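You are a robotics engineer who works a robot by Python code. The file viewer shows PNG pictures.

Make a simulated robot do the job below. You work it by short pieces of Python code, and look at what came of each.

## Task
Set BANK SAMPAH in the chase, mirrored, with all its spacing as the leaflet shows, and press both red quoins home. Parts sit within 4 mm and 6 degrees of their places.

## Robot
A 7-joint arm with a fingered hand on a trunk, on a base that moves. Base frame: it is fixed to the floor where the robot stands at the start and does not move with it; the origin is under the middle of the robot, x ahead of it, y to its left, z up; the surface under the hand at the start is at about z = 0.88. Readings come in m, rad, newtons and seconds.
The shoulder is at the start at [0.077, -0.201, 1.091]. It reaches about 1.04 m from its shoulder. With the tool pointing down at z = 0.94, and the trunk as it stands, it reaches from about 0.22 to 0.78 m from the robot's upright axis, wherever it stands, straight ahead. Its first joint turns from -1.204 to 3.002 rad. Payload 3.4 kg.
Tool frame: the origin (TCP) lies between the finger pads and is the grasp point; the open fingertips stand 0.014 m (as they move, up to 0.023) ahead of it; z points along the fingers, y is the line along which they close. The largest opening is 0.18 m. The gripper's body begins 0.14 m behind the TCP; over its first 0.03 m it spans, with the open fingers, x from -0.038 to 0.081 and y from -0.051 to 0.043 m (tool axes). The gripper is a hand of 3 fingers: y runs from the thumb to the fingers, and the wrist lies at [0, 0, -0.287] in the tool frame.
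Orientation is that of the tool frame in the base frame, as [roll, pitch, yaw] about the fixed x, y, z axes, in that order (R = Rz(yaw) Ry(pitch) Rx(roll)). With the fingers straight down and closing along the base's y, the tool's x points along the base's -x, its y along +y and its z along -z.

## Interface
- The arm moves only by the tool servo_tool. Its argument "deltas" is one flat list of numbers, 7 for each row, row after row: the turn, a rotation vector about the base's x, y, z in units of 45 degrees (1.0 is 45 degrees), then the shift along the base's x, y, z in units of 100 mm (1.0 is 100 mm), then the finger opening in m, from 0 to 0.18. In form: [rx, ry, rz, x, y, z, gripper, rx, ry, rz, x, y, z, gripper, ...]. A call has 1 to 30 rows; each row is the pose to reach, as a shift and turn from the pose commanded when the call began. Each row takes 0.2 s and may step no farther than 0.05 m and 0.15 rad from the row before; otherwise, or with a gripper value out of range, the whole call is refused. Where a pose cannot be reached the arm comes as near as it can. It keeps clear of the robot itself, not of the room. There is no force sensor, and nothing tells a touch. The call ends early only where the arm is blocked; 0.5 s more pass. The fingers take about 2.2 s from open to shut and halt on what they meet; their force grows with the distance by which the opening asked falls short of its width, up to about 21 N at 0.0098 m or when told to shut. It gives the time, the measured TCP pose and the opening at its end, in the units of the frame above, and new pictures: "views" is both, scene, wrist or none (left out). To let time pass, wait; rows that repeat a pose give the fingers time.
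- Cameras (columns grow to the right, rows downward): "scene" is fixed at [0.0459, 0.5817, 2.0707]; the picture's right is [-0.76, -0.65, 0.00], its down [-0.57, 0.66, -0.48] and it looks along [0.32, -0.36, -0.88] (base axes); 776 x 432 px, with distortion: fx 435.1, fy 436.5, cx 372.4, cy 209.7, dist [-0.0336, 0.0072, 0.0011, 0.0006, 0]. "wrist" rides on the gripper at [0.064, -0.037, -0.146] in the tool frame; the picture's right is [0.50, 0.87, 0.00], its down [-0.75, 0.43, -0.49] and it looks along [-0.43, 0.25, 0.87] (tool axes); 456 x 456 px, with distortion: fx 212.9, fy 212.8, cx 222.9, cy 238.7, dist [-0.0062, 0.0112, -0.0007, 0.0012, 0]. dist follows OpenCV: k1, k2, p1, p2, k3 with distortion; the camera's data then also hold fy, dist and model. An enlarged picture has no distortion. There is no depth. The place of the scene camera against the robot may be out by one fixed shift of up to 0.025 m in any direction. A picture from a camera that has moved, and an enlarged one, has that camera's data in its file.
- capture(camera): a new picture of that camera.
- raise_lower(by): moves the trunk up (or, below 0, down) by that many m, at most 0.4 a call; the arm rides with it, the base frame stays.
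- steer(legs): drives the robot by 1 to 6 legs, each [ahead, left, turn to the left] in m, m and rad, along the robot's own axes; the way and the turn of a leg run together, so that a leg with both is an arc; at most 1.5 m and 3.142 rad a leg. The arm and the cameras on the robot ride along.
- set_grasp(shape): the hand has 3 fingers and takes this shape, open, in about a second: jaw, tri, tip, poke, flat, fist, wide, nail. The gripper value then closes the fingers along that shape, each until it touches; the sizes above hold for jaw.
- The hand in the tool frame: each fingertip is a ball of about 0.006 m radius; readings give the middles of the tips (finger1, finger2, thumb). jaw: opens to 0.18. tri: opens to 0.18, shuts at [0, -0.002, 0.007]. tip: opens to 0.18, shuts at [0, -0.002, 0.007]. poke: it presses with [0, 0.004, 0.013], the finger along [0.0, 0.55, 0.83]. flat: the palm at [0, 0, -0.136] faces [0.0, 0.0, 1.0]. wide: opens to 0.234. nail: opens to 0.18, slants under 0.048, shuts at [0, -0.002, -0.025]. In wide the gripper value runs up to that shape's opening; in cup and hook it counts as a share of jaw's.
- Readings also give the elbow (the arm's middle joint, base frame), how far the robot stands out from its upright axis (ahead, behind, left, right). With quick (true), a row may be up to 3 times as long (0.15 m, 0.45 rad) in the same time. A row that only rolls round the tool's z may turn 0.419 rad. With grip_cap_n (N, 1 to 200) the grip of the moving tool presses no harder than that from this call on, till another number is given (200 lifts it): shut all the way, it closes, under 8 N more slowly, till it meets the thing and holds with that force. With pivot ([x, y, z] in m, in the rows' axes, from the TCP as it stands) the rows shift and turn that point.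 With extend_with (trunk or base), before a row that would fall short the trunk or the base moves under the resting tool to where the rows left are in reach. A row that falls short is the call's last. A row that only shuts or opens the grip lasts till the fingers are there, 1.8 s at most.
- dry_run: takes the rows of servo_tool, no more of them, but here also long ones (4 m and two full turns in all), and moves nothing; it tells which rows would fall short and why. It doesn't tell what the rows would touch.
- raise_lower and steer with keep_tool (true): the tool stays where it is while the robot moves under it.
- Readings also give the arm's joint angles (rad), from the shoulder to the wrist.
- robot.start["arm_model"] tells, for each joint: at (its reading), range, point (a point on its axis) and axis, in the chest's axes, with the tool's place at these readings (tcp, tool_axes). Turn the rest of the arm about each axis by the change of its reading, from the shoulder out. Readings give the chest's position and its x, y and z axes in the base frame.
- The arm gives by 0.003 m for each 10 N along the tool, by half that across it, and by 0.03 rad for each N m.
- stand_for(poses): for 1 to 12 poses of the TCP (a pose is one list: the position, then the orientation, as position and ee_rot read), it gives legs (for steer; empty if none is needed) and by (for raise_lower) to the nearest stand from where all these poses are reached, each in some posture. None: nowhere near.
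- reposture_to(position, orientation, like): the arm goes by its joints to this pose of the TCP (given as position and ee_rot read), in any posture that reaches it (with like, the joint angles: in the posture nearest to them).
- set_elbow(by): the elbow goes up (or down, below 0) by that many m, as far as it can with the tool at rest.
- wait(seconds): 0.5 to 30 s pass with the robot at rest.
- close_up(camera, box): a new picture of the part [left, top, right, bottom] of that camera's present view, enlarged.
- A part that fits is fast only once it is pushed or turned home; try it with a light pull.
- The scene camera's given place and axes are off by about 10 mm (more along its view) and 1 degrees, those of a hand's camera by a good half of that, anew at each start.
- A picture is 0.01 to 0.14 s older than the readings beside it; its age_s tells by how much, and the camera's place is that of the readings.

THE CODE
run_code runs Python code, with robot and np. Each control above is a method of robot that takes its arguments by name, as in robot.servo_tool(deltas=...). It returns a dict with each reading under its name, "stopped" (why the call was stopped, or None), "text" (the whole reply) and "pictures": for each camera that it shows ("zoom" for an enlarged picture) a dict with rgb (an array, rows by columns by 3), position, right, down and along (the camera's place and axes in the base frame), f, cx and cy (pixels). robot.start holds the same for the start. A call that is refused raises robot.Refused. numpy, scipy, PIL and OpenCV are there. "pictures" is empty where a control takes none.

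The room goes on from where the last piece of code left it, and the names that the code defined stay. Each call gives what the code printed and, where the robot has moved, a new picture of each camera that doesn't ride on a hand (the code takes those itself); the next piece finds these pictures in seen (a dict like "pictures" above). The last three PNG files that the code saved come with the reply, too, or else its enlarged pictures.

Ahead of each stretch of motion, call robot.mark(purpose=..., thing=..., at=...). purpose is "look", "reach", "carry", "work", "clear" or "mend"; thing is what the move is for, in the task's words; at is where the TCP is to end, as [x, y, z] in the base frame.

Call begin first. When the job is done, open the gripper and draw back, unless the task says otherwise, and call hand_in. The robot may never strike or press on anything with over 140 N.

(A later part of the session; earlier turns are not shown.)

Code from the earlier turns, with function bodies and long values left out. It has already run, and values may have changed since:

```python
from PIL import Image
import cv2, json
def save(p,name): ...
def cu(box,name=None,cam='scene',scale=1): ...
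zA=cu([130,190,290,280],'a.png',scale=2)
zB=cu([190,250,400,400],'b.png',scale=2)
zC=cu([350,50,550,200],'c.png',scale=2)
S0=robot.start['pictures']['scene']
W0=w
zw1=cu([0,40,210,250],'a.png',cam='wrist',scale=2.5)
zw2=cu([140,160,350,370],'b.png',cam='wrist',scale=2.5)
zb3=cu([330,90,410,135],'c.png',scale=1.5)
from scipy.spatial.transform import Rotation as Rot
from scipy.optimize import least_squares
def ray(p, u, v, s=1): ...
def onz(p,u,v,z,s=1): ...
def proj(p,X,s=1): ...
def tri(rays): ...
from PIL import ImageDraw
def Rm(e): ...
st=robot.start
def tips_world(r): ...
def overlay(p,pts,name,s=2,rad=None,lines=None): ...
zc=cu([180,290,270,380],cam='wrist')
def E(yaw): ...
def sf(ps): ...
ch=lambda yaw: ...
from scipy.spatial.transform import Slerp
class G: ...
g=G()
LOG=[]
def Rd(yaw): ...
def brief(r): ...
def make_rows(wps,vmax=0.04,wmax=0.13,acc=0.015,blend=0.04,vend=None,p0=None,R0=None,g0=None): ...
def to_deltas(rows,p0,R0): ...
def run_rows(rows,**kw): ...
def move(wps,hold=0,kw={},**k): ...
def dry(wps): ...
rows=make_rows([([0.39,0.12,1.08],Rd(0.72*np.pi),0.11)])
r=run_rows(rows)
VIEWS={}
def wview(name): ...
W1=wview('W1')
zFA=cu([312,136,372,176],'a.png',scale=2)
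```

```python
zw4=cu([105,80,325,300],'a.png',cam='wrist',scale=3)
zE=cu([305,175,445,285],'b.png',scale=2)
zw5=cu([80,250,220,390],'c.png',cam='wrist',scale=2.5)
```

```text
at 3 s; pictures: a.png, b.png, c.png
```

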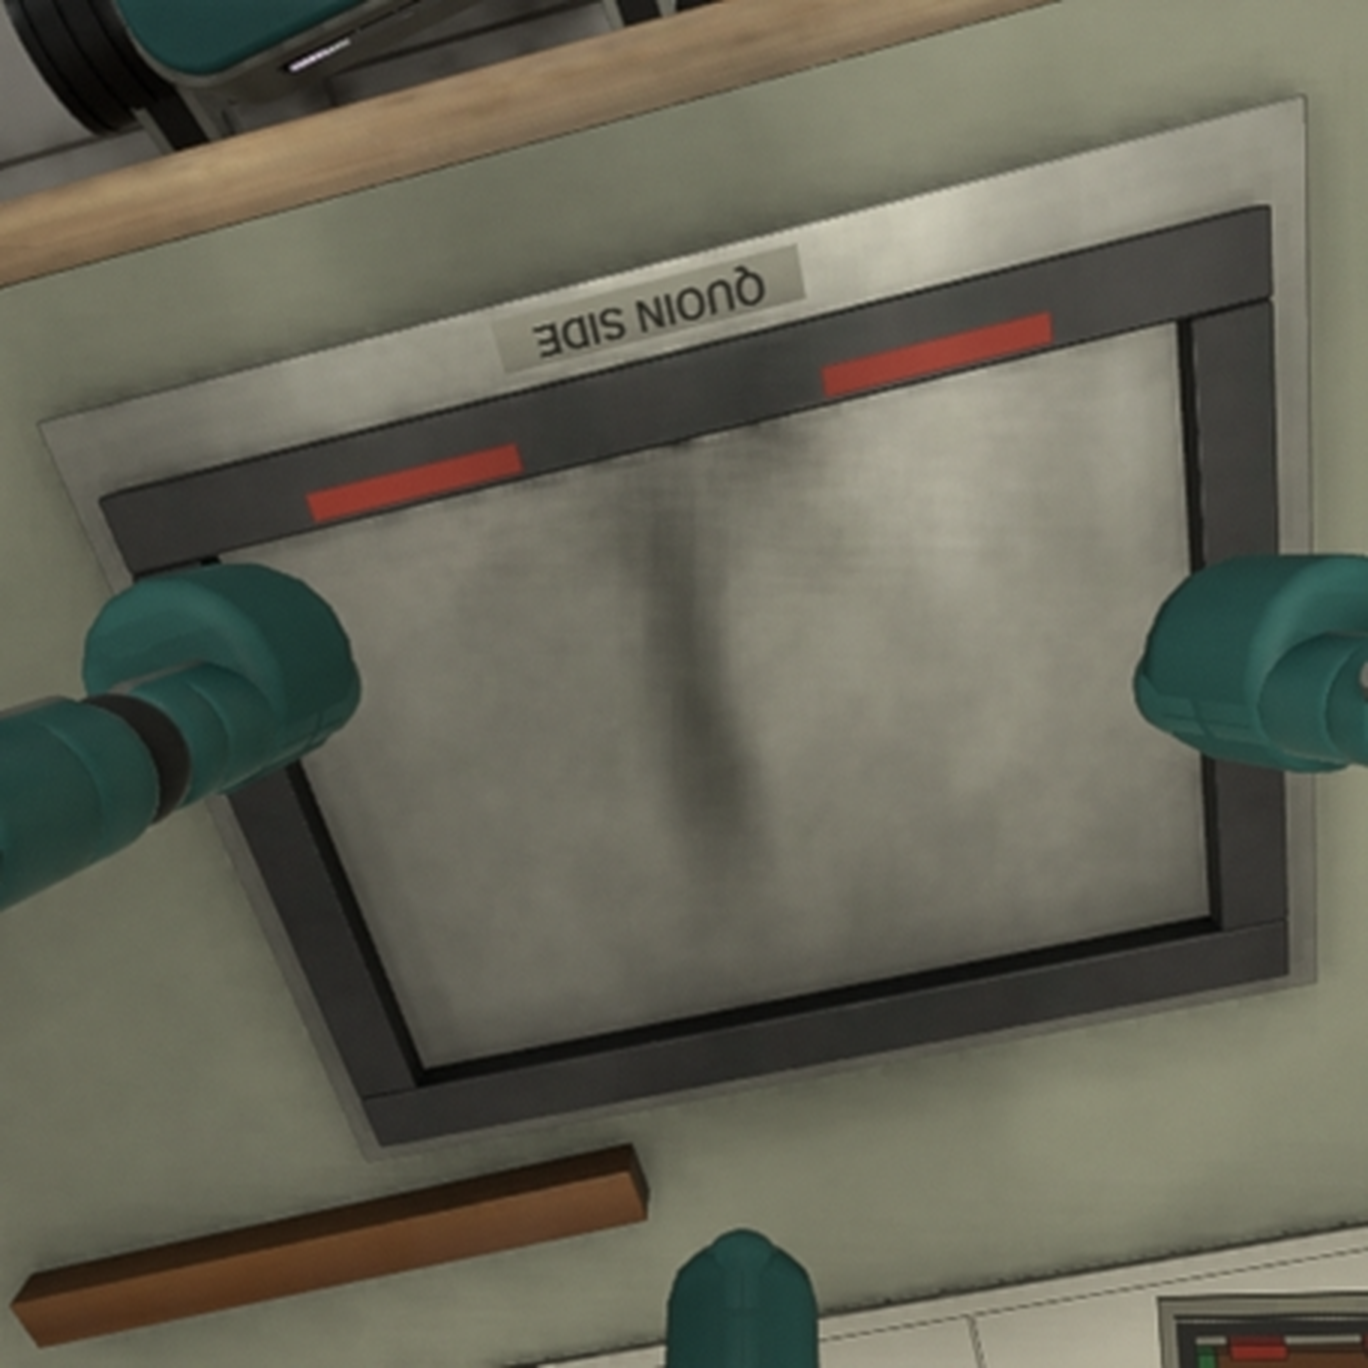

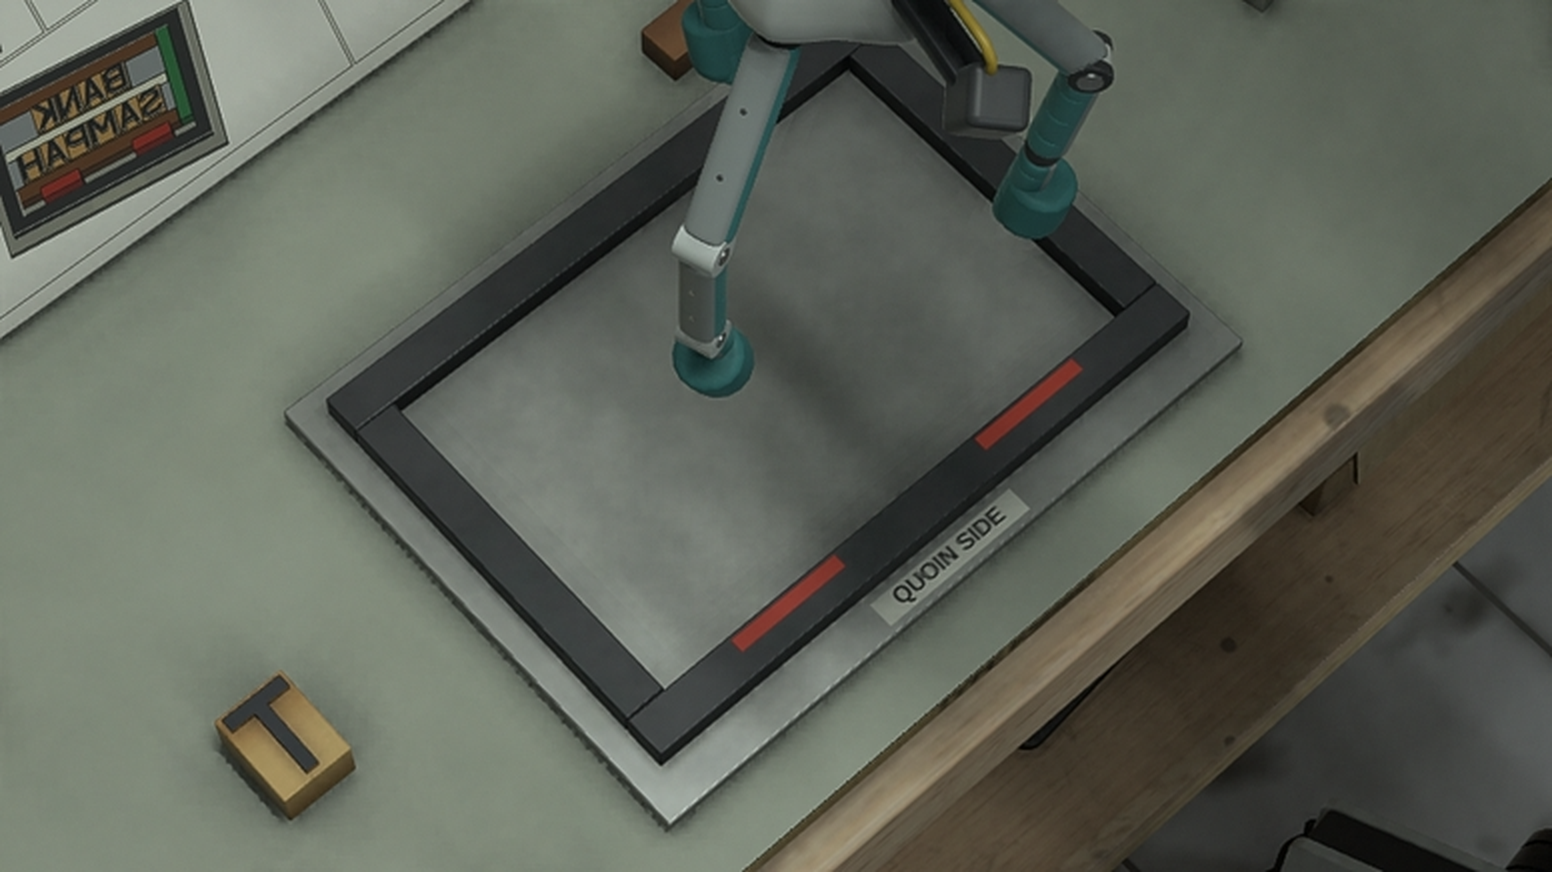

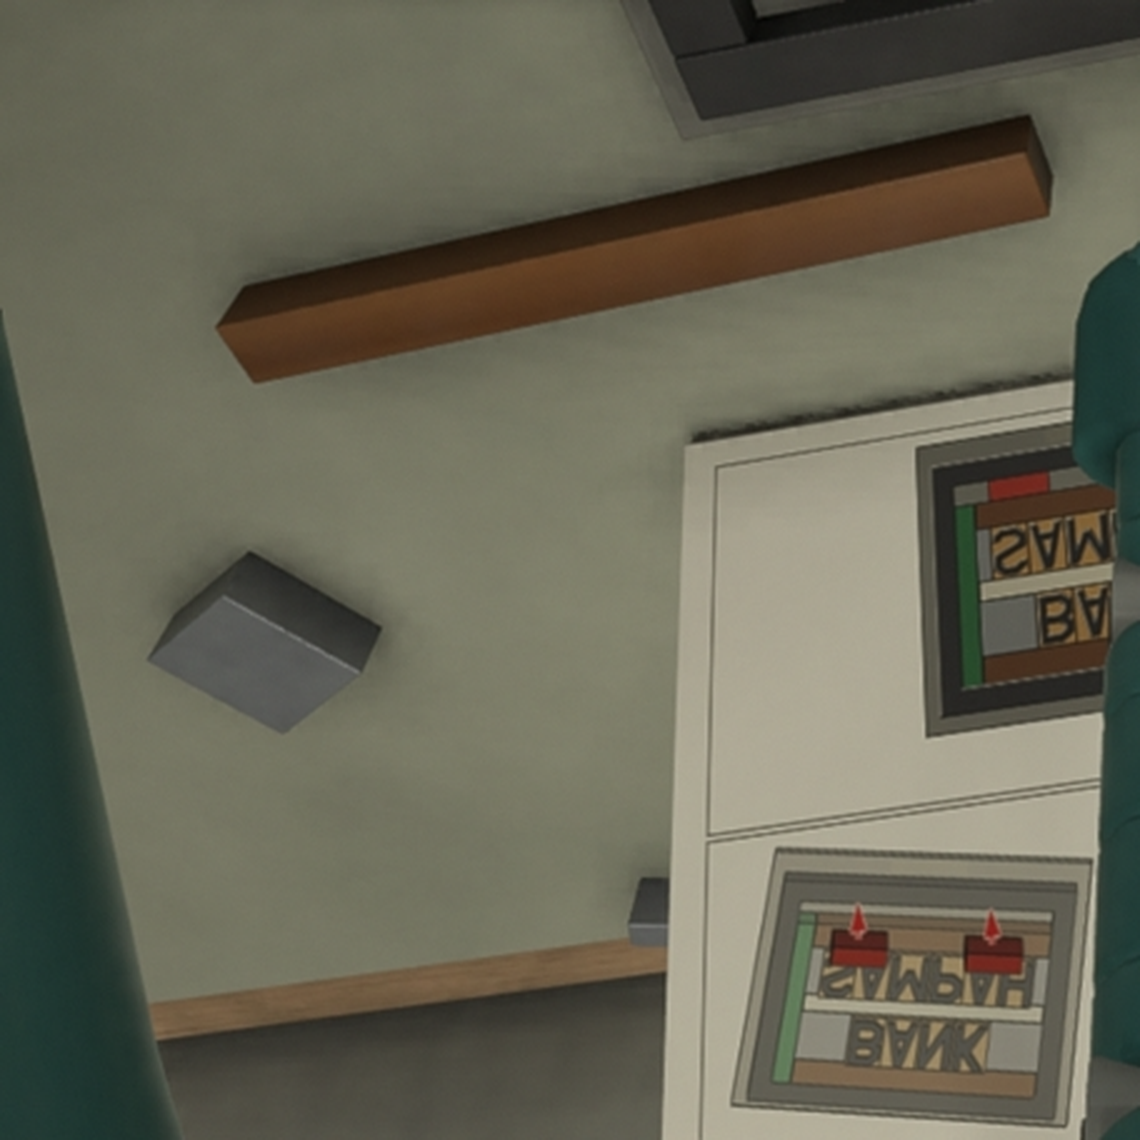

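```python
OBS=[]  # (pic,view,u,v,s,name)
def add(p,view,s,**pts):
    for n,(u,v) in pts.items(): OBS.append((p,view,u,v,s,n))
add(zw1,'W0',2.5,oNR=(190,153),oNL=(983,727),oFL=(740,1097),oFR=(42,692),iNR=(234,258),iNL=(914,741),iFL=(722,1044),iFR=(112,683),
    rLol=(847,668),rLil=(842,684),rLir=(706,591),rLor=(712,574),rRol=(507,423),rRil=(501,442),rRir=(336,327),rRor=(342,306),pNL=(1041,706),pNR=(197,68),pFL=(762,1116),fFR=(133,680),fFL=(724,1032),bA_fl=(222,905),bA_nl=(243,866),bA_nlb=(260,856))
add(zw4,'W1',3,oNL=(1270,205),oNR=(100,497),oFR=(382,1146),oFL=(1288,974),iNL=(1192,318),iNR=(203,559),iFR=(416,1086),iFL=(1222,929),fFR=(424,1069),fFL=(1211,916),pNL=(1305,96),pNR=(38,424),pFL=(1316,982),
    rLol=(1050,312),rLil=(1052,344),rLir=(825,398),rLor=(822,367),rRol=(517,443),rRil=(523,470),rRir=(315,523),rRor=(306,494))
add(zw5,'W1',2.5,bA_fl=(1049,215),bA_nl=(1026,151),bA_nlb=(1031,115),leafR=(686,445),q1a=(222,595),q1b=(361,672),q1c=(286,735),q1d=(148,657),q1ab=(249,551),q1bb=(381,628))
add(zE,'S',2,oNL=(660,752),oFL=(328,402),oNR=(1189,312),iNL=(663,689),iFL=(396,404),iFR=(848,57),iNR=(1123,308),pNL=(668,822),pFL=(285,412),pNR=(1241,341),
    rLol=(742,651),rLil=(731,640),rLir=(833,555),rLor=(845,566),rRol=(986,449),rRil=(975,439),rRir=(1072,359),rRor=(1083,369),bA_fl=(642,35),bA_nl=(675,64),bA_nlb=(676,80),fFR=(848,69))
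add(zb3,'S',1.5,q1a=(1008,470),q1b=(827,426),q1c=(875,307),q1d=(1054,350),q1ab=(1004,513),q1bb=(824,467))
add(zC,'S',2,leafR=(324,581))
add(zB,'S',2,matFL=(591,738),spot=(541,829),spot2=(515,790))
add(zA,'S',2,leafL=(1339,336),matBL=(248,378))
add(zw2,'W0',2.5,matFL=(982,502),spot=(1050,515),spot2=(1014,543),leafL=(92,700),matBL=(284,1090))
add(W1,'W1',2,leafL=(733,543))
CAL={'w':np.zeros(6),'s':np.zeros(6),'v':{}}
def corr(p,view,cal=None):
    cal=cal or CAL
    Rc=np.stack([p['right'],p['down'],p['along']],1); 
    U,_,Vt=np.linalg.svd(Rc); Rc=U@Vt
    d=cal['s'] if view=='S' else cal['w']+cal['v'].get(view,np.zeros(6))
    R2=Rc@Rot.from_rotvec(d[3:]).as_matrix(); q=dict(p)
    q['position']=np.array(p['position'])+Rc@d[:3]; q['right'],q['down'],q['along']=R2.T
    return q
PTS={}
def BA(verbose=True,extra=None):
    names=sorted({o[5] for o in OBS if len({x[1] for x in OBS if x[5]==o[5]})>1}); obs=[o for o in OBS if o[5] in names]
    views=sorted({o[1] for o in obs}-{'S'})
    for n in names:
        if n not in PTS: PTS[n]=tri([ray(corr(o[0],o[1]),*o[2:5]) for o in obs if o[5]==n])[0]
    groups={}
    for o in obs: groups.setdefault((id(o[0]),o[4]),[]).append(o)
    x0=np.r_[CAL['w'],CAL['s'],np.concatenate([CAL['v'].get(v,np.zeros(6)) for v in views]),np.concatenate([PTS[n] for n in names])]
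    def unpack(x):
        cal={'w':x[:6],'s':x[6:12],'v':{v:x[12+6*i:18+6*i] for i,v in enumerate(views)}}
        P=dict(zip(names,x[12+6*len(views):].reshape(-1,3))); return cal,P
    def res(x,detail=False):
        cal,P=unpack(x); out=[];det=[]
        for gr in groups.values():
            q=corr(gr[0][0],gr[0][1],cal); s=gr[0][4]
            e=proj(q,np.array([P[o[5]] for o in gr]),s)-np.array([o[2:4] for o in gr])
            out.append(e.ravel()/1.5); det+=[(o[1],o[5],np.round(ee,1)) for o,ee in zip(gr,e)]
        if detail: return det
        out.append(cal['w']/np.r_[[0.004]*3,[0.008]*3]); out.append(cal['s']/np.r_[[0.02]*3,[0.015]*3])
        for v in views: out.append(cal['v'][v]/np.r_[[0.0005]*3,[0.0015]*3])
        if extra: out.append(np.array(extra(cal,P)))
        return np.concatenate(out)
    sol=least_squares(res,x0,x_scale=0.001,loss='soft_l1')
    cal,P=unpack(sol.x); CAL['w']=cal['w'];CAL['s']=cal['s'];CAL['v'].update(cal['v']);PTS.update(P)
    if verbose:
        print('cost',sol.cost,'w',CAL['w'],'s',CAL['s']); print(cal['v'])
        print([d for d in res(sol.x,True) if np.abs(d[2]).max()>3])
        C=np.linalg.inv(sol.jac.T@sol.jac); print('sd',np.sqrt(np.diag(C))[:12], np.sqrt(np.diag(C))[-3:])
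def flat(cal,P):
    t=[P[n][2] for n in ['oNR','oNL','oFL','oFR','iNR','iNL','iFL','iFR','rLol','rLil','rLir','rLor','rRol','rRil','rRir','rRor']]
    return (np.array(t)-np.mean(t))/0.0003
BA(extra=flat)
for n,X in PTS.items(): print(n,X)
```

```text
cost 33.83424574153749 w [-0.0003  0.0008 -0.0003  0.0035 -0.0033 -0.0039] s [0.0153 0.0106 0.0185 0.0095 0.0034 0.0072]
{'W0': array([-0.    ,  0.0001, -0.0001, -0.0007, -0.0011,  0.0003]), 'W1': array([-0.    , -0.    ,  0.0001,  0.0009,  0.0009, -0.0005])}
[('W0', 'oNL', array([-2.5,  5.2])), ('W0', 'bA_nl', array([-3.3,  0.4])), ('W1', 'bA_nl', array([ 0.1, -3.6]))]
sd [0.0023 0.0029 0.0037 0.0037 0.0049 0.0068 0.0063 0.0063 0.0105 0.0048 0.0051 0.0071] [0.0054 0.0063 0.0073]
bA_fl [0.5577 0.0281 0.9045]
bA_nl [0.5417 0.0283 0.8985]
bA_nlb [0.5383 0.0304 0.8915]
fFL [0.5146 0.2119 0.9027]
fFR [ 0.4879 -0.0154  0.8971]
iFL [0.5168 0.213  0.9076]
iFR [ 0.487  -0.0147  0.9075]
iNL [0.3665 0.2333 0.9075]
iNR [0.3364 0.005  0.9076]
leafL [0.6631 0.3199 0.891 ]
leafR [ 0.6028 -0.0948  0.8962]
matBL [0.917  0.5508 0.8844]
matFL [0.3561 0.6259 0.8826]
oFL [0.537  0.2279 0.9075]
oFR [ 0.5024 -0.0349  0.9076]
oNL [0.3512 0.2525 0.9075]
oNR [ 0.3163 -0.0096  0.9076]
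pFL [0.5514 0.238  0.8944]
pNL [0.3353 0.2666 0.8955]
pNR [ 0.2973 -0.0201  0.8936]
q1a [ 0.6033 -0.2365  0.904 ]
q1ab [ 0.6032 -0.236   0.8891]
q1b [ 0.6449 -0.2197  0.903 ]
q1bb [ 0.6453 -0.22    0.888 ]
q1c [ 0.6588 -0.2539  0.9052]
q1d [ 0.6188 -0.2733  0.9027]
rLil [0.3608 0.2037 0.9075]
rLir [0.3543 0.154  0.9075]
rLol [0.3547 0.2044 0.9076]
rLor [0.3481 0.1549 0.9076]
rRil [0.3447 0.0844 0.9075]
rRir [0.3385 0.0342 0.9076]
rRol [0.3388 0.0851 0.9076]
rRor [0.3322 0.0352 0.9076]
spot [0.348  0.6659 0.8727]
spot2 [0.3684 0.6626 0.8729]
at 3 s; pictures: none, as the robot has not moved
```

```python
TW1=tips_world(g.last)
def tipzooms(r,view,half=22):
    TW=tips_world(r); p=VIEWS[view]; out=[]
    for X in TW:
        u,v=proj(p,X)[0]; z=cu([int(u-half),int(v-half),int(u+half),int(v+half)],cam='wrist'); out.append(z)
    return out
def montage(zs,TW,view,name,s=1,rad=0.006):
    ims=[]
    for z in zs:
        overlay(corr(z,view),TW,'tmp.png',s=s,rad=rad); ims.append(np.array(Image.open('tmp.png')))
    Image.fromarray(np.hstack(ims)).save(name)
tz1=tipzooms(g.last,'W1')
montage(tz1,TW1,'W1','a.png',s=1.2)
import os; os.remove('tmp.png')
```

```text
at 3 s; pictures: a.png
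```

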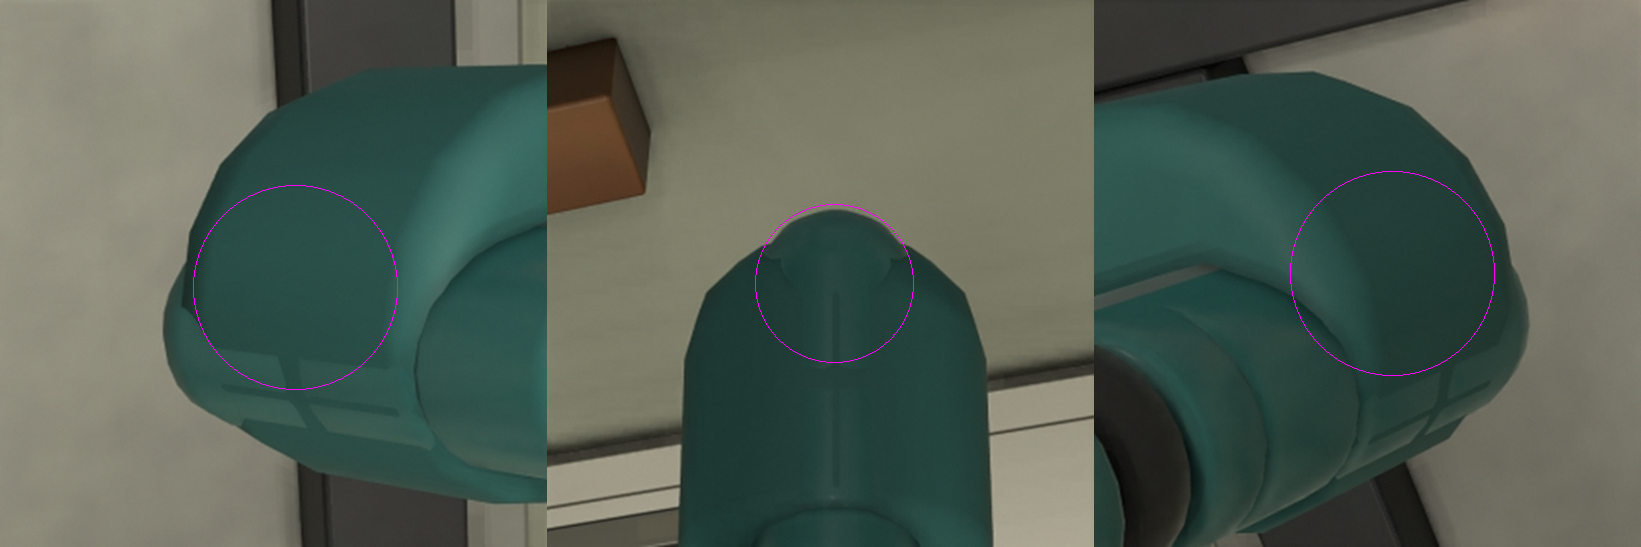

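```python
src=np.float32([[519,421],[906,153],[1018,424],[646,693]])
k=5; off=25
dst=np.float32([[0,0],[230,0],[230,152],[0,152]])*k+off*k
im=cv2.resize(zFA['rgb'],None,fx=2,fy=2,interpolation=cv2.INTER_CUBIC)
H=cv2.getPerspectiveTransform(src,dst)
o=cv2.warpPerspective(im,H,((230+2*off)*k,(152+2*off)*k),flags=cv2.INTER_CUBIC)
o=np.clip(o.astype(float)*1.5,0,255).astype(np.uint8)
I=Image.fromarray(o);d=ImageDraw.Draw(I)
for x in range(0,231,10): d.line([((x+off)*k,off*k-30),((x+off)*k,off*k-8)],fill=(255,255,0)); d.text(((x+off)*k-8,off*k-45),str(x),fill=(255,255,0))
for y in range(0,153,10): d.line([(off*k-30,(y+off)*k),(off*k-8,(y+off)*k)],fill=(255,255,0)); d.text((off*k-55,(y+off)*k-5),str(y),fill=(255,255,0))
I.save('a.png')
```

```text
at 3 s; pictures: a.png
```

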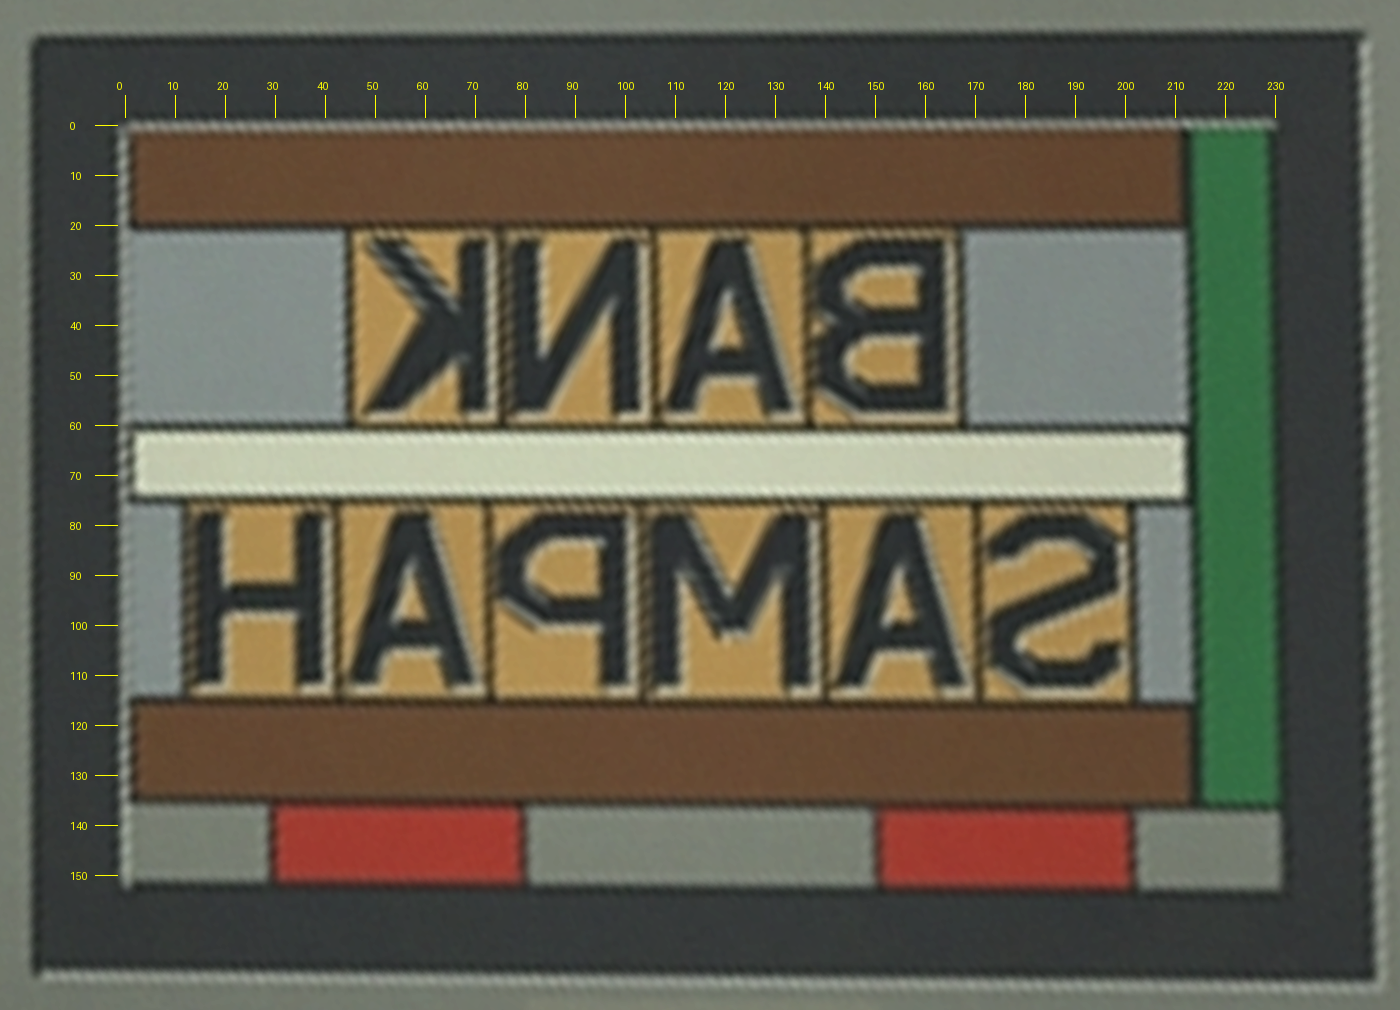

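```python
from scipy.ndimage import map_coordinates, gaussian_filter
def box_edges(c,Rb,dims):
    """c: centre; returns list of (A,B,[(n,pt)..])"""
    h=np.array(dims)/2; out=[]
    for ax in range(3):
        a,b=[(1,2),(0,2),(0,1)][ax]
        for sa in (-1,1):
            for sb in (-1,1):
                m=np.zeros(3); m[a]=sa*h[a]; m[b]=sb*h[b]; e=np.zeros(3); e[ax]=h[ax]
                out.append((c+Rb@(m-e),c+Rb@(m+e),[Rb[:,a]*sa,Rb[:,b]*sb]))
    return out
def Rz(a): return Rot.from_euler('z',a).as_matrix()
def box_model(x):  # x,y,z0,yaw,L,W,H[,tilt x,tilt y]
    Rb=Rz(x[3])
    if len(x)>7: Rb=Rb@Rot.from_euler('xy',x[7:9]).as_matrix()
    return box_edges(np.array([x[0],x[1],x[2]+x[6]/2]),Rb,x[4:7])
def vis(e,p):
    if e[2] is None: return True
    d=p['position']-(e[0]+e[1])/2; d=d/np.linalg.norm(d)
    return max(n@d for n in e[2])>0.03
def prep(p):
    if '_f' not in p: p['_f']=gaussian_filter(np.sqrt(p['rgb'].astype(float)+4),(0.8,0.8,0))
    return p['_f']
def teal(rgb):
    r,gg,b=[rgb[...,i].astype(float) for i in range(3)]
    return (gg>1.35*r+3)&(b>1.25*r+3)&(b>0.75*gg)
def measure(p,edges,rng,thr=0.12,step=0.002):
    f=prep(p); Hh,Ww=f.shape[:2]; out=[]
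    if '_m' not in p: p['_m']=cv2.dilate(teal(cv2.blur(p['rgb'],(3,3))).astype(np.uint8),np.ones((9,9),np.uint8))
    for i,e in enumerate(edges):
        if not vis(e,p): continue
        L=np.linalg.norm(e[1]-e[0]); n=int(np.clip(L/step,3,30)); ts=(np.arange(n)+1)/(n+1)
        X=e[0]+ts[:,None]*(e[1]-e[0]); dep=(X-p['position'])@p['along']
        if dep.min()<0.02: continue
        uv=proj(p,X); d=uv[-1]-uv[0]
        if np.linalg.norm(d)<2: continue
        d/=np.linalg.norm(d); nn=np.array([-d[1],d[0]])
        for t,q,de in zip(ts,uv,dep):
            k=max(rng*p['f']/de,2.0); ss=np.arange(-k-1,k+1.01,0.25)
            if not(k+3<q[0]<Ww-k-3 and k+3<q[1]<Hh-k-3) or p['_m'][int(q[1]),int(q[0])]: continue
            prof=0
            for al in (-1.5,0,1.5):
                pts=q+ss[:,None]*nn+al*d
                prof=prof+np.stack([map_coordinates(f[...,c],[pts[:,1],pts[:,0]],order=1) for c in range(3)],1)/3
            gr=np.linalg.norm(prof[4:]-prof[:-4],axis=1); s2=ss[2:-2]
            sc=gr*np.exp(-0.5*(s2/(1.2*k))**2); j=np.argmax(sc)
            if gr[j]<thr or j in (0,len(gr)-1): continue
            a=max(j-5,0);b=min(j+6,len(gr)); wv=np.clip(gr[a:b]-0.7*gr[j],0,None); s0=(wv*s2[a:b]).sum()/wv.sum()
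            out.append((i,t,q+s0*nn,nn,de/p['f']))
    return out
def edge_fit(model,x0,free,pics,rngs=(0.002,0.001,0.0006),prior=None,show=None,verbose=True,sig=0.0002):
    x=np.array(x0,float); free=list(free); x00=x.copy()
    for rng in rngs:
        ms=[measure(p,model(x),rng) for p in pics]
        def res(xf):
            xx=x.copy(); xx[free]=xf; ed=model(xx); out=[]
            for p,m in zip(pics,ms):
                if not m: continue
                X=np.array([ed[i][0]+t*(ed[i][1]-ed[i][0]) for i,t,*_ in m]); uv=proj(p,X)
                out.append(((uv-np.array([a[2] for a in m]))*np.array([a[3] for a in m])).sum(1)*np.array([a[4] for a in m])/sig)
            out.append((xf-x00[free])/(0.02 if prior is None else np.array(prior)))
            return np.concatenate(out)
        sol=least_squares(res,x[free],loss='cauchy',x_scale=0.001); x[free]=sol.x
    if verbose: print('n',[len(m) for m in ms],'med|r| mm %.2f'%(np.median(np.abs(sol.fun))*sig*1000),'x',x)
    if show: showfit(model(x),pics,show)
    return x
def showfit(ed,pics,name,size=520,margin=0.25):
    ims=[]
    for p in pics:
        es=[e for e in ed if vis(e,p)]; uv=proj(p,np.array([e[k] for e in es for k in (0,1)]))
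        c=(uv.min(0)+uv.max(0))/2; h=(uv.max(0)-uv.min(0)).max()*(0.5+margin); s=size/(2*h)
        M=np.array([[s,0,size/2-s*c[0]],[0,s,size/2-s*c[1]]])
        im=cv2.warpAffine(np.clip(p['rgb']*1.3,0,255).astype(np.uint8),M,(size,size),flags=cv2.INTER_CUBIC)
        for a,b in (uv*s+M[:,2]).reshape(-1,2,2):
            cv2.line(im,tuple(int(round(v*16)) for v in a),tuple(int(round(v*16)) for v in b),(255,0,255),1,cv2.LINE_AA,4)
        ims.append(im)
    Image.fromarray(np.hstack(ims)).save(name)
def chase_model(x): # cx,cy,yaw,ztop,zfloor,a(depth),b(width),wall
    Rb=Rz(x[2]); P=lambda i,j,z:np.array([x[0],x[1],z])+Rb@np.array([i,j,0]); a,b,wl=x[5]/2,x[6]/2,x[7]; out=[]; up=np.array([0,0,1.])
    for s in (-1,1):
        out+=[(P(s*a,-b,x[3]),P(s*a,b,x[3]),None),(P(-a,s*b,x[3]),P(a,s*b,x[3]),None),
              (P(s*(a+wl),-b-wl,x[3]),P(s*(a+wl),b+wl,x[3]),None),(P(-a-wl,s*(b+wl),x[3]),P(a+wl,s*(b+wl),x[3]),None),
              (P(s*a,-b+.01,x[4]),P(s*a,b-.01,x[4]),[-s*Rb[:,0]]),(P(-a+.01,s*b,x[4]),P(a-.01,s*b,x[4]),[-s*Rb[:,1]]),
              (P(s*(a+wl),-b-wl,x[4]),P(s*(a+wl),b+wl,x[4]),[s*Rb[:,0]]),(P(-a-wl,s*(b+wl),x[4]),P(a+wl,s*(b+wl),x[4]),[s*Rb[:,1]])]
    return out
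cp=[corr(zw1,'W0'),corr(zw4,'W1'),corr(zE,'S')]
xc=edge_fit(chase_model,[0.4267,0.1091,-0.132,0.9075,0.8975,0.152,0.230,0.018],range(8),cp,show='a.png')
for p in cp: edge_fit(chase_model,xc,[0,1,2,4],[p])
xA=edge_fit(box_model,[0.535,-0.075,0.888,np.pi/2-0.12,0.211,0.02,0.016],[0,1,3,4,5,6],[corr(zw5,'W1'),corr(zw1,'W0'),corr(zE,'S')],rngs=(0.006,0.003,0.0015,0.0008),show='b.png')
```

```text
n [306, 297, 321] med|r| mm 0.18 x [ 0.4272  0.1087 -0.1328  0.9077  0.8969  0.1533  0.2302  0.0177]
n [306] med|r| mm 0.08 x [ 0.4272  0.1086 -0.1331  0.9077  0.8969  0.1533  0.2302  0.0177]
n [297] med|r| mm 0.11 x [ 0.4265  0.1088 -0.131   0.9077  0.8971  0.1533  0.2302  0.0177]
n [322] med|r| mm 0.13 x [ 0.4272  0.1088 -0.1333  0.9077  0.8965  0.1533  0.2302  0.0177]
n [138, 65, 32] med|r| mm 0.07 x [ 0.5398 -0.0769  0.888   1.477   0.211   0.0198  0.015 ]
at 3 s; pictures: a.png, b.png
```

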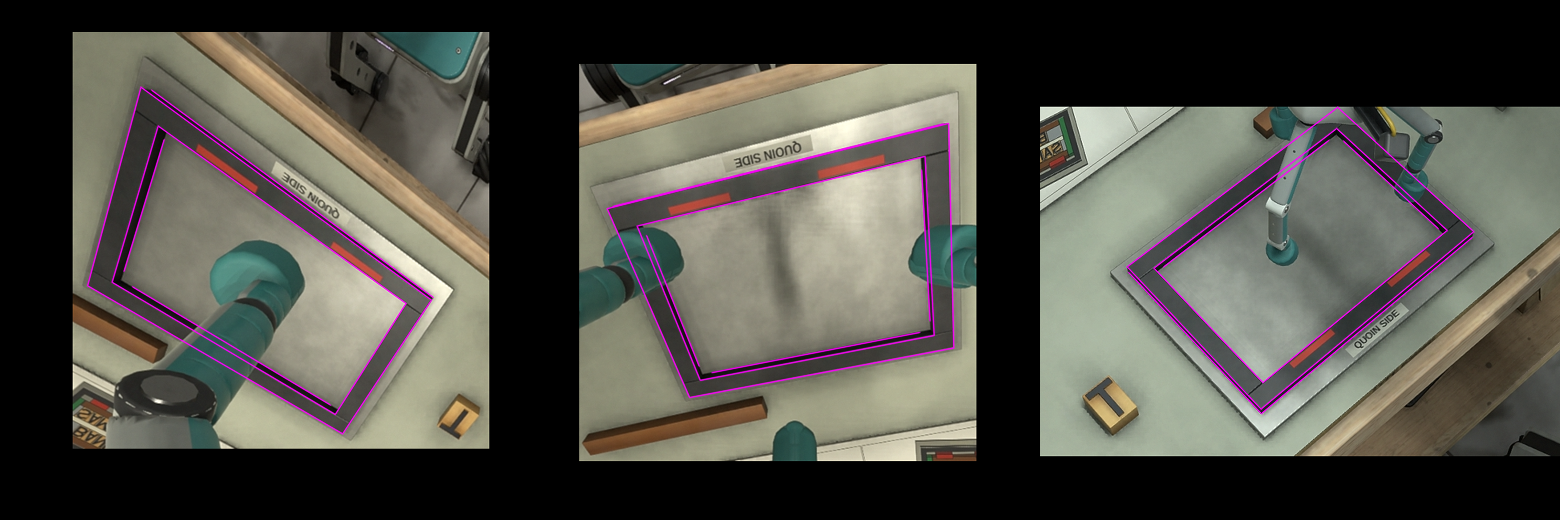

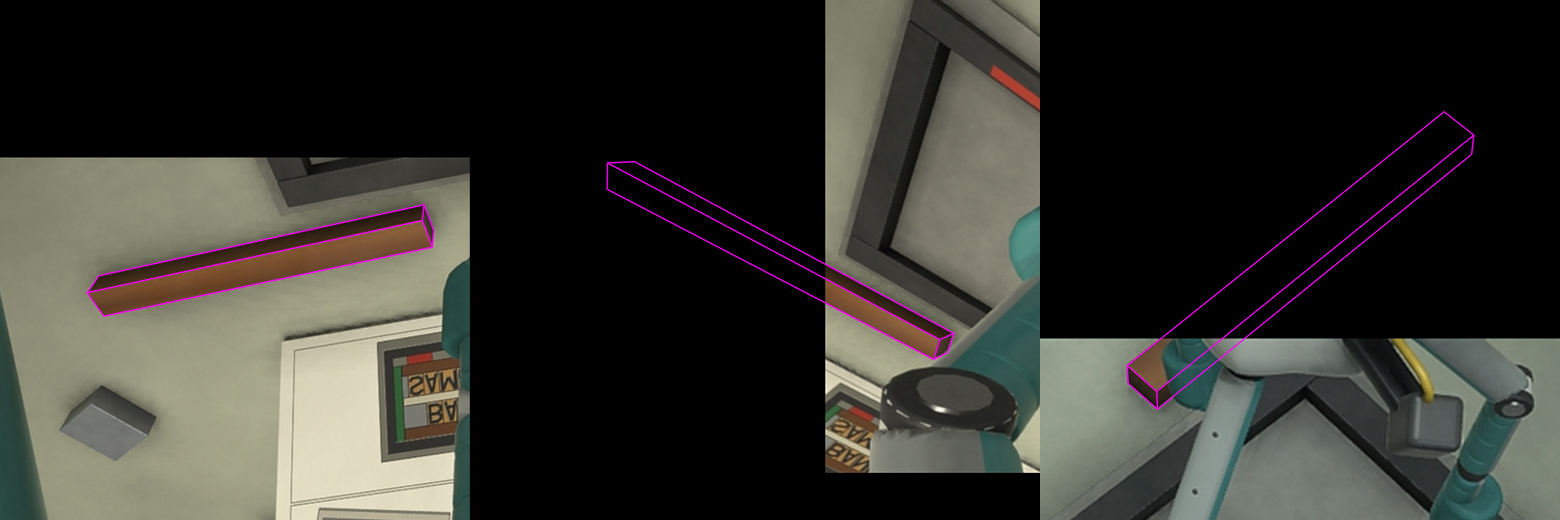

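```python
yaw=xA[3]; R=Rd(yaw); pA=np.r_[xA[:2],0.96]+0.006*R[:,1]
r=move([(pA+[0,0,0.03],R,0.055),(pA,R,0.05)]); brief(r)
W2=wview('W2'); overlay(W2,None,'a.png',s=2)
TW2=tips_world(r); tz2=tipzooms(r,'W2'); montage(tz2,TW2,'W2','b.png',s=1.1); os.remove('tmp.png')
u,v=proj(corr(S0,'S'),g.p)[0]; zF=cu([int(u-35),int(v-25),int(u+35),int(v+20)]); overlay(corr(zF,'S'),TW2,'c.png',s=1.5,rad=0.006)
```

```text
t 5.6 pos [0.5437, -0.0752, 0.9595] rot [-3.138, -0.004, 1.477] w 0.049 stop None
 tips [[0.0246, 0.0139, 0.0077], [-0.0254, 0.0151, 0.0068], [0.0001, -0.0296, 0.0081]] q [2.361, 0.6, -1.822, 2.007, 2.054, -1.466, 1.412] base [0.005, -0.0024, -0.001] elbow [0.3594, -0.3935, 1.2711]
at 6 s; pictures: scene, a.png, b.png, c.png
```

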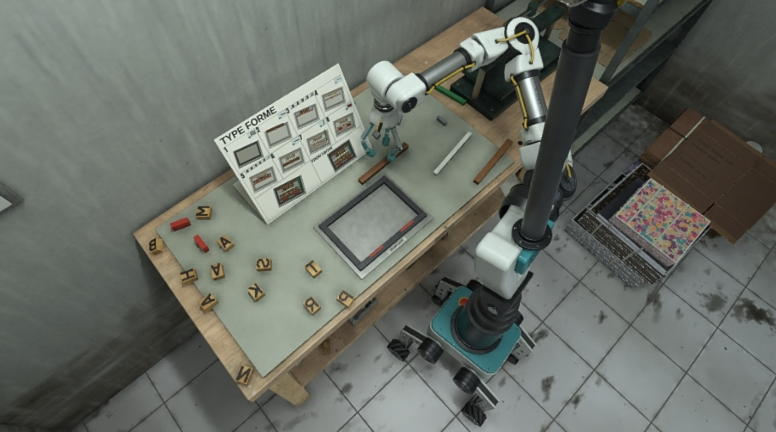

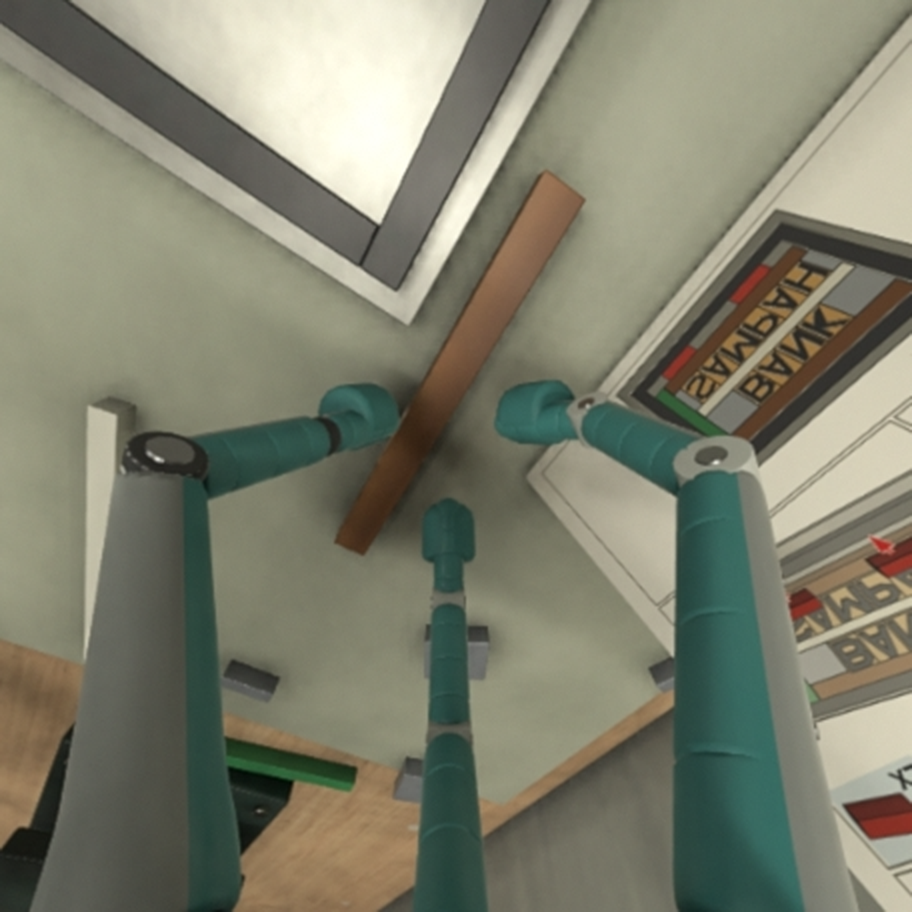

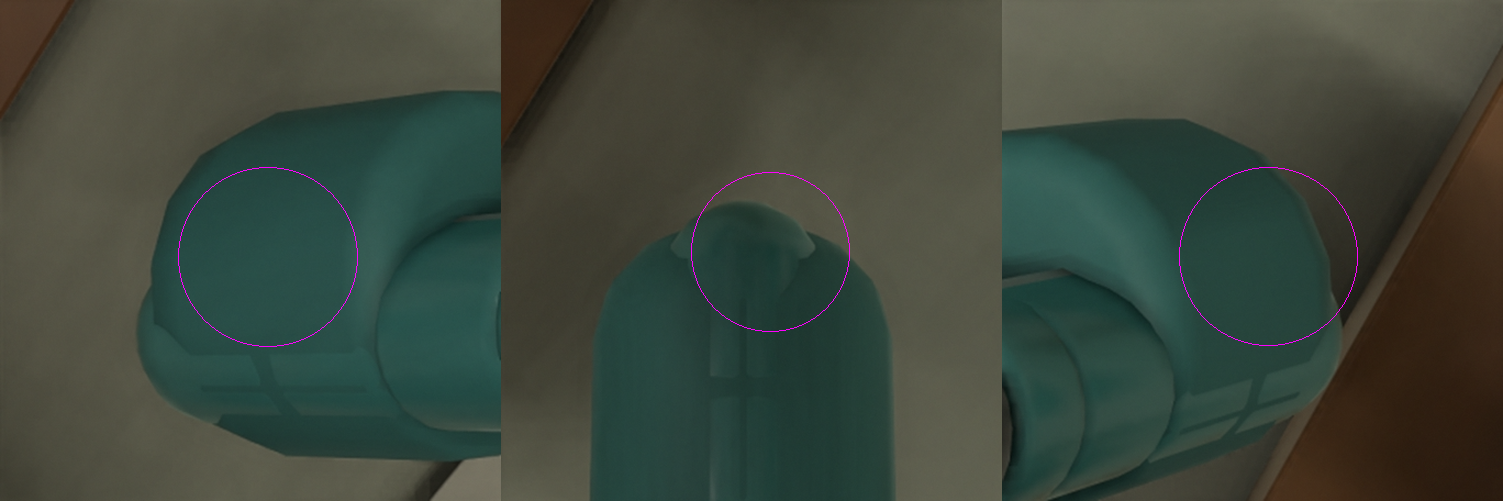

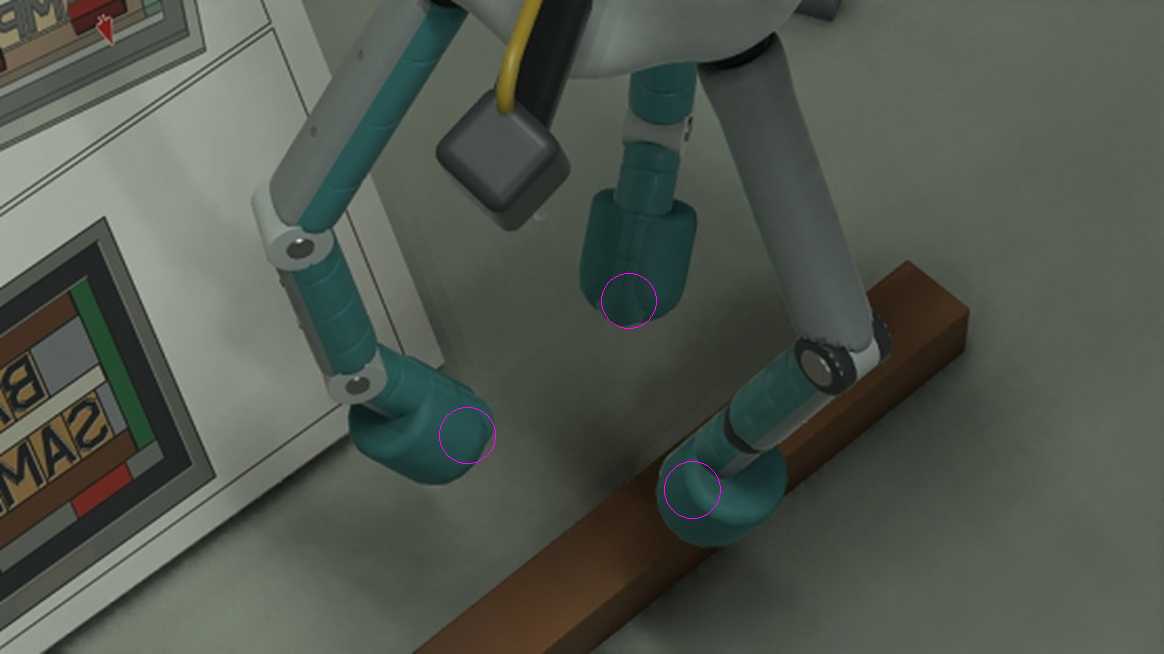

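```python
r=robot.capture(camera='wrist'); print(r.keys()); print(r['text']); print(g.p)
p=r['pictures']['wrist']; print(p['position'],W2['position'],tz2[0]['position'],p['along'],W2['along'])
r2=robot.close_up(camera='wrist',box=[150,180,300,300]); print(r2['text'])
```

```text
dict_keys(['stopped', 'text', 'taken', 'pictures'])
taken
[ 0.5457 -0.0775  0.96  ]
[ 0.5125 -0.0114  1.1068] [ 0.5125 -0.0114  1.1068] [ 0.5125 -0.0114  1.1068] [ 0.2021 -0.4436 -0.8731] [ 0.2021 -0.4436 -0.8731]
3.04 times; it has an f, cx and cy of its own
at 6 s; pictures: 054_zoom.png
```

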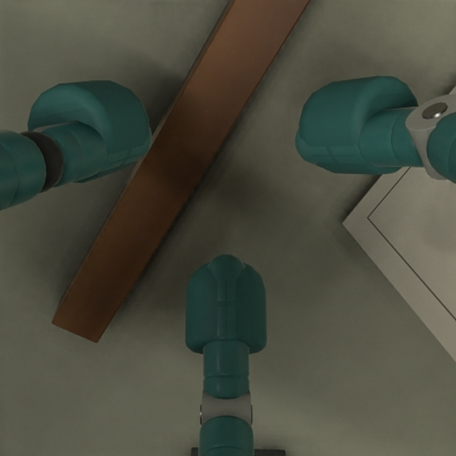

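```python
def camR(p):
    Rc=np.stack([p['right'],p['down'],p['along']],1); U,_,Vt=np.linalg.svd(Rc); return U@Vt
W0['tcp']=np.array(st['position']);W0['rot']=np.array(st['ee_rot']); VIEWS['W0']=W0
for n in ('W0','W1','W2'):
    p=VIEWS[n]; Rt=Rm(p['rot']); print(n,Rt.T@(p['position']-p['tcp']), (Rt.T@camR(p)).T.ravel())
print(LOG[-1])
print(robot.dry_run(deltas=[0,0,0,0,0,0,0.05])['text'])
```

```text
W0 [ 0.0656 -0.0386 -0.1463] [ 0.4999  0.8661 -0.0018 -0.7543  0.4343 -0.4924 -0.4257  0.2475  0.8704]
W1 [ 0.0642 -0.0373 -0.1461] [ 0.4988  0.8667  0.001  -0.7533  0.4341 -0.494  -0.4286  0.2457  0.8694]
W2 [ 0.0612 -0.0376 -0.1469] [ 0.5     0.866   0.0001 -0.7539  0.4353 -0.4921 -0.4262  0.2459  0.8706]
time_s: 5.6
position: [0.5437, -0.0752, 0.9595]
ee_rot: [-3.138, -0.004, 1.477]
grip_width: 0.049
shape: jaw
fingertips: [[0.0246, 0.0139, 0.0077], [-0.0254, 0.0151, 0.0068], [0.0001, -0.0296, 0.0081]]
joint angles: [2.361, 0.6, -1.822, 2.007, 2.054, -1.466, 1.412]
elbow: [0.3594, -0.3935, 1.2711]
joints allow a turn about the tool's z of: [2.094, -4.538]
trunk travel left (down, up): [-0.2, 0.342]
robot x, y, heading: [0.005, -0.0024, -0.001]
stands out: [0.594, 0.256, 0.237, 0.471]
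chest position: [0.0624, -0.0039, 1.0936]
chest axes: [[0.9806, 0.0006, -0.1961], [0.0001, 1.0, 0.0035], [0.1961, -0.0035, 0.9806]]
every row is in reach
fingertips at the last pose, as now bent (base frame): [[0.56, -0.053, 0.954], [0.557, -0.103, 0.954], [0.513, -0.074, 0.954]]
at 6 s; pictures: scene
```

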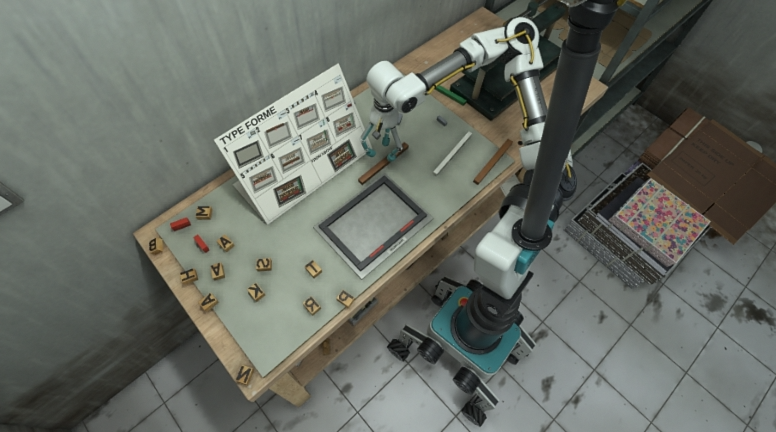

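```python
def tealness(z):
    f=gaussian_filter(z['rgb'].astype(float),(0.8,0.8,0)); return (f[...,1]-f[...,0])/(f[...,1]+f[...,0]+1)
def sil(z,mode,lo,hi,n=14):
    t=tealness(z); pts=[]
    for a in np.linspace(lo,hi,n).astype(int):
        line=t[a,:] if mode in 'lr' else t[:,a]
        if mode=='r': line=line[::-1]
        j=np.argmax(line>0.2); bg=np.median(line[max(j-12,0):max(j-5,1)]); fg=np.median(line[j+4:j+10]); th=(bg+fg)/2
        j0=max(j-8,0); j=j0+np.argmax(line[j0:]>th); jj=j-1+(th-line[j-1])/(line[j]-line[j-1])
        if mode=='r': jj=len(line)-1-jj
        pts.append((jj,a) if mode in 'lr' else (a,jj))
    return np.array(pts)
SIL=[(tz1[0],0,0.11,sil(tz1[0],'l',230,330)),(tz1[1],1,0.11,sil(tz1[1],'t',192,288)),(tz1[2],2,0.11,sil(tz1[2],'r',225,320)),
     (tz2[0],0,0.05,sil(tz2[0],'l',270,365)),(tz2[1],1,0.05,sil(tz2[1],'t',170,270)),(tz2[2],2,0.05,sil(tz2[2],'r',275,310)),
     (zc,1,0.18,sil(zc,'t',204,244))]
ims=[]
for z,i,w_,pts in SIL[:6]:
    im=np.clip(z['rgb']*1.6,0,255).astype(np.uint8).copy()
    for u,v in pts: cv2.circle(im,(int(round(u)),int(round(v))),1,(255,0,255),-1)
    ims.append(im)
Image.fromarray(np.vstack([np.hstack(ims[:3]),np.hstack(ims[3:])])).save('a.png')
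EXT_p=np.array([0.064,-0.037,-0.146]); 
al=np.array([-0.4263,0.2461,0.8705]);al/=np.linalg.norm(al); ri=np.array([0.5,np.sqrt(3)/2,0]); ri-=al*(ri@al); ri/=np.linalg.norm(ri); EXT_R=np.stack([ri,np.cross(al,ri),al],1)
def tipc(i,w_,dr=0):
    a=np.radians([30,150,270][i]); rr=w_/2+0.006+dr; return np.array([rr*np.cos(a),rr*np.sin(a),0.0073])
def silres(x):
    out=[]; Rc=EXT_R@Rot.from_rotvec(x[3:6]).as_matrix(); o=EXT_p+x[:3]
    for z,i,w_,pts in SIL:
        d=np.c_[(pts[:,0]-z['cx'])/z['f'],(pts[:,1]-z['cy'])/z['f'],np.ones(len(pts))]@Rc.T; d/=np.linalg.norm(d,axis=1)[:,None]
        out.append((np.linalg.norm(np.cross(tipc(i,w_,x[6])-o,d),axis=1)-x[7])/0.0003)
    out.append(x[:3]/0.005); out.append(x[3:6]/0.008); out.append([(x[6]+0.0004)/0.0004,(x[7]-0.006)/0.0005])
    return np.concatenate(out)
sol=least_squares(silres,np.r_[np.zeros(7),0.006],x_scale=0.001); print(sol.x,sol.cost,np.sqrt(np.diag(np.linalg.inv(sol.jac.T@sol.jac))))
print(np.round(sol.fun[:98].reshape(7,14)*0.3,2))
```

```text
[ 0.0049  0.0049  0.0105 -0.0242 -0.0427 -0.0171 -0.0026  0.0069] 171.0292072704135 [0.0005 0.0008 0.0005 0.0022 0.0054 0.0026 0.0003 0.0002]
[[-0.07 -0.04 -0.05 -0.08 -0.1  -0.16 -0.2  -0.25 -0.33 -0.37 -0.44 -0.57 -0.61 -0.73]
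 [-1.13 -1.03 -0.91 -0.88 -0.83 -0.77 -0.71 -0.66 -0.63 -0.63 -0.61 -0.58 -0.58 -0.61]
 [ 0.56  0.33  0.22  0.15  0.12  0.71  0.88  0.77  0.82 -0.3   0.06 -0.51 -0.17  0.28]
 [ 0.21  0.3   0.38  0.4   0.45  0.47  0.44  0.48  0.45  0.45  0.36  0.3   0.14 -0.09]
 [ 0.07  0.21  0.29  0.43  0.5   0.6   0.63  0.64  0.66  0.49  0.41  0.27  0.22 -0.81]
 [-0.23 -0.28 -0.36 -0.42 -0.46 -0.45 -0.53 -0.53 -0.63  0.26  0.17  0.15 -0.   -0.06]
 [-0.1   0.16  0.34  0.41  0.46  0.46  0.47  0.56  0.57  0.55  0.46  0.38  0.25  0.05]]
at 6 s; pictures: a.png
```

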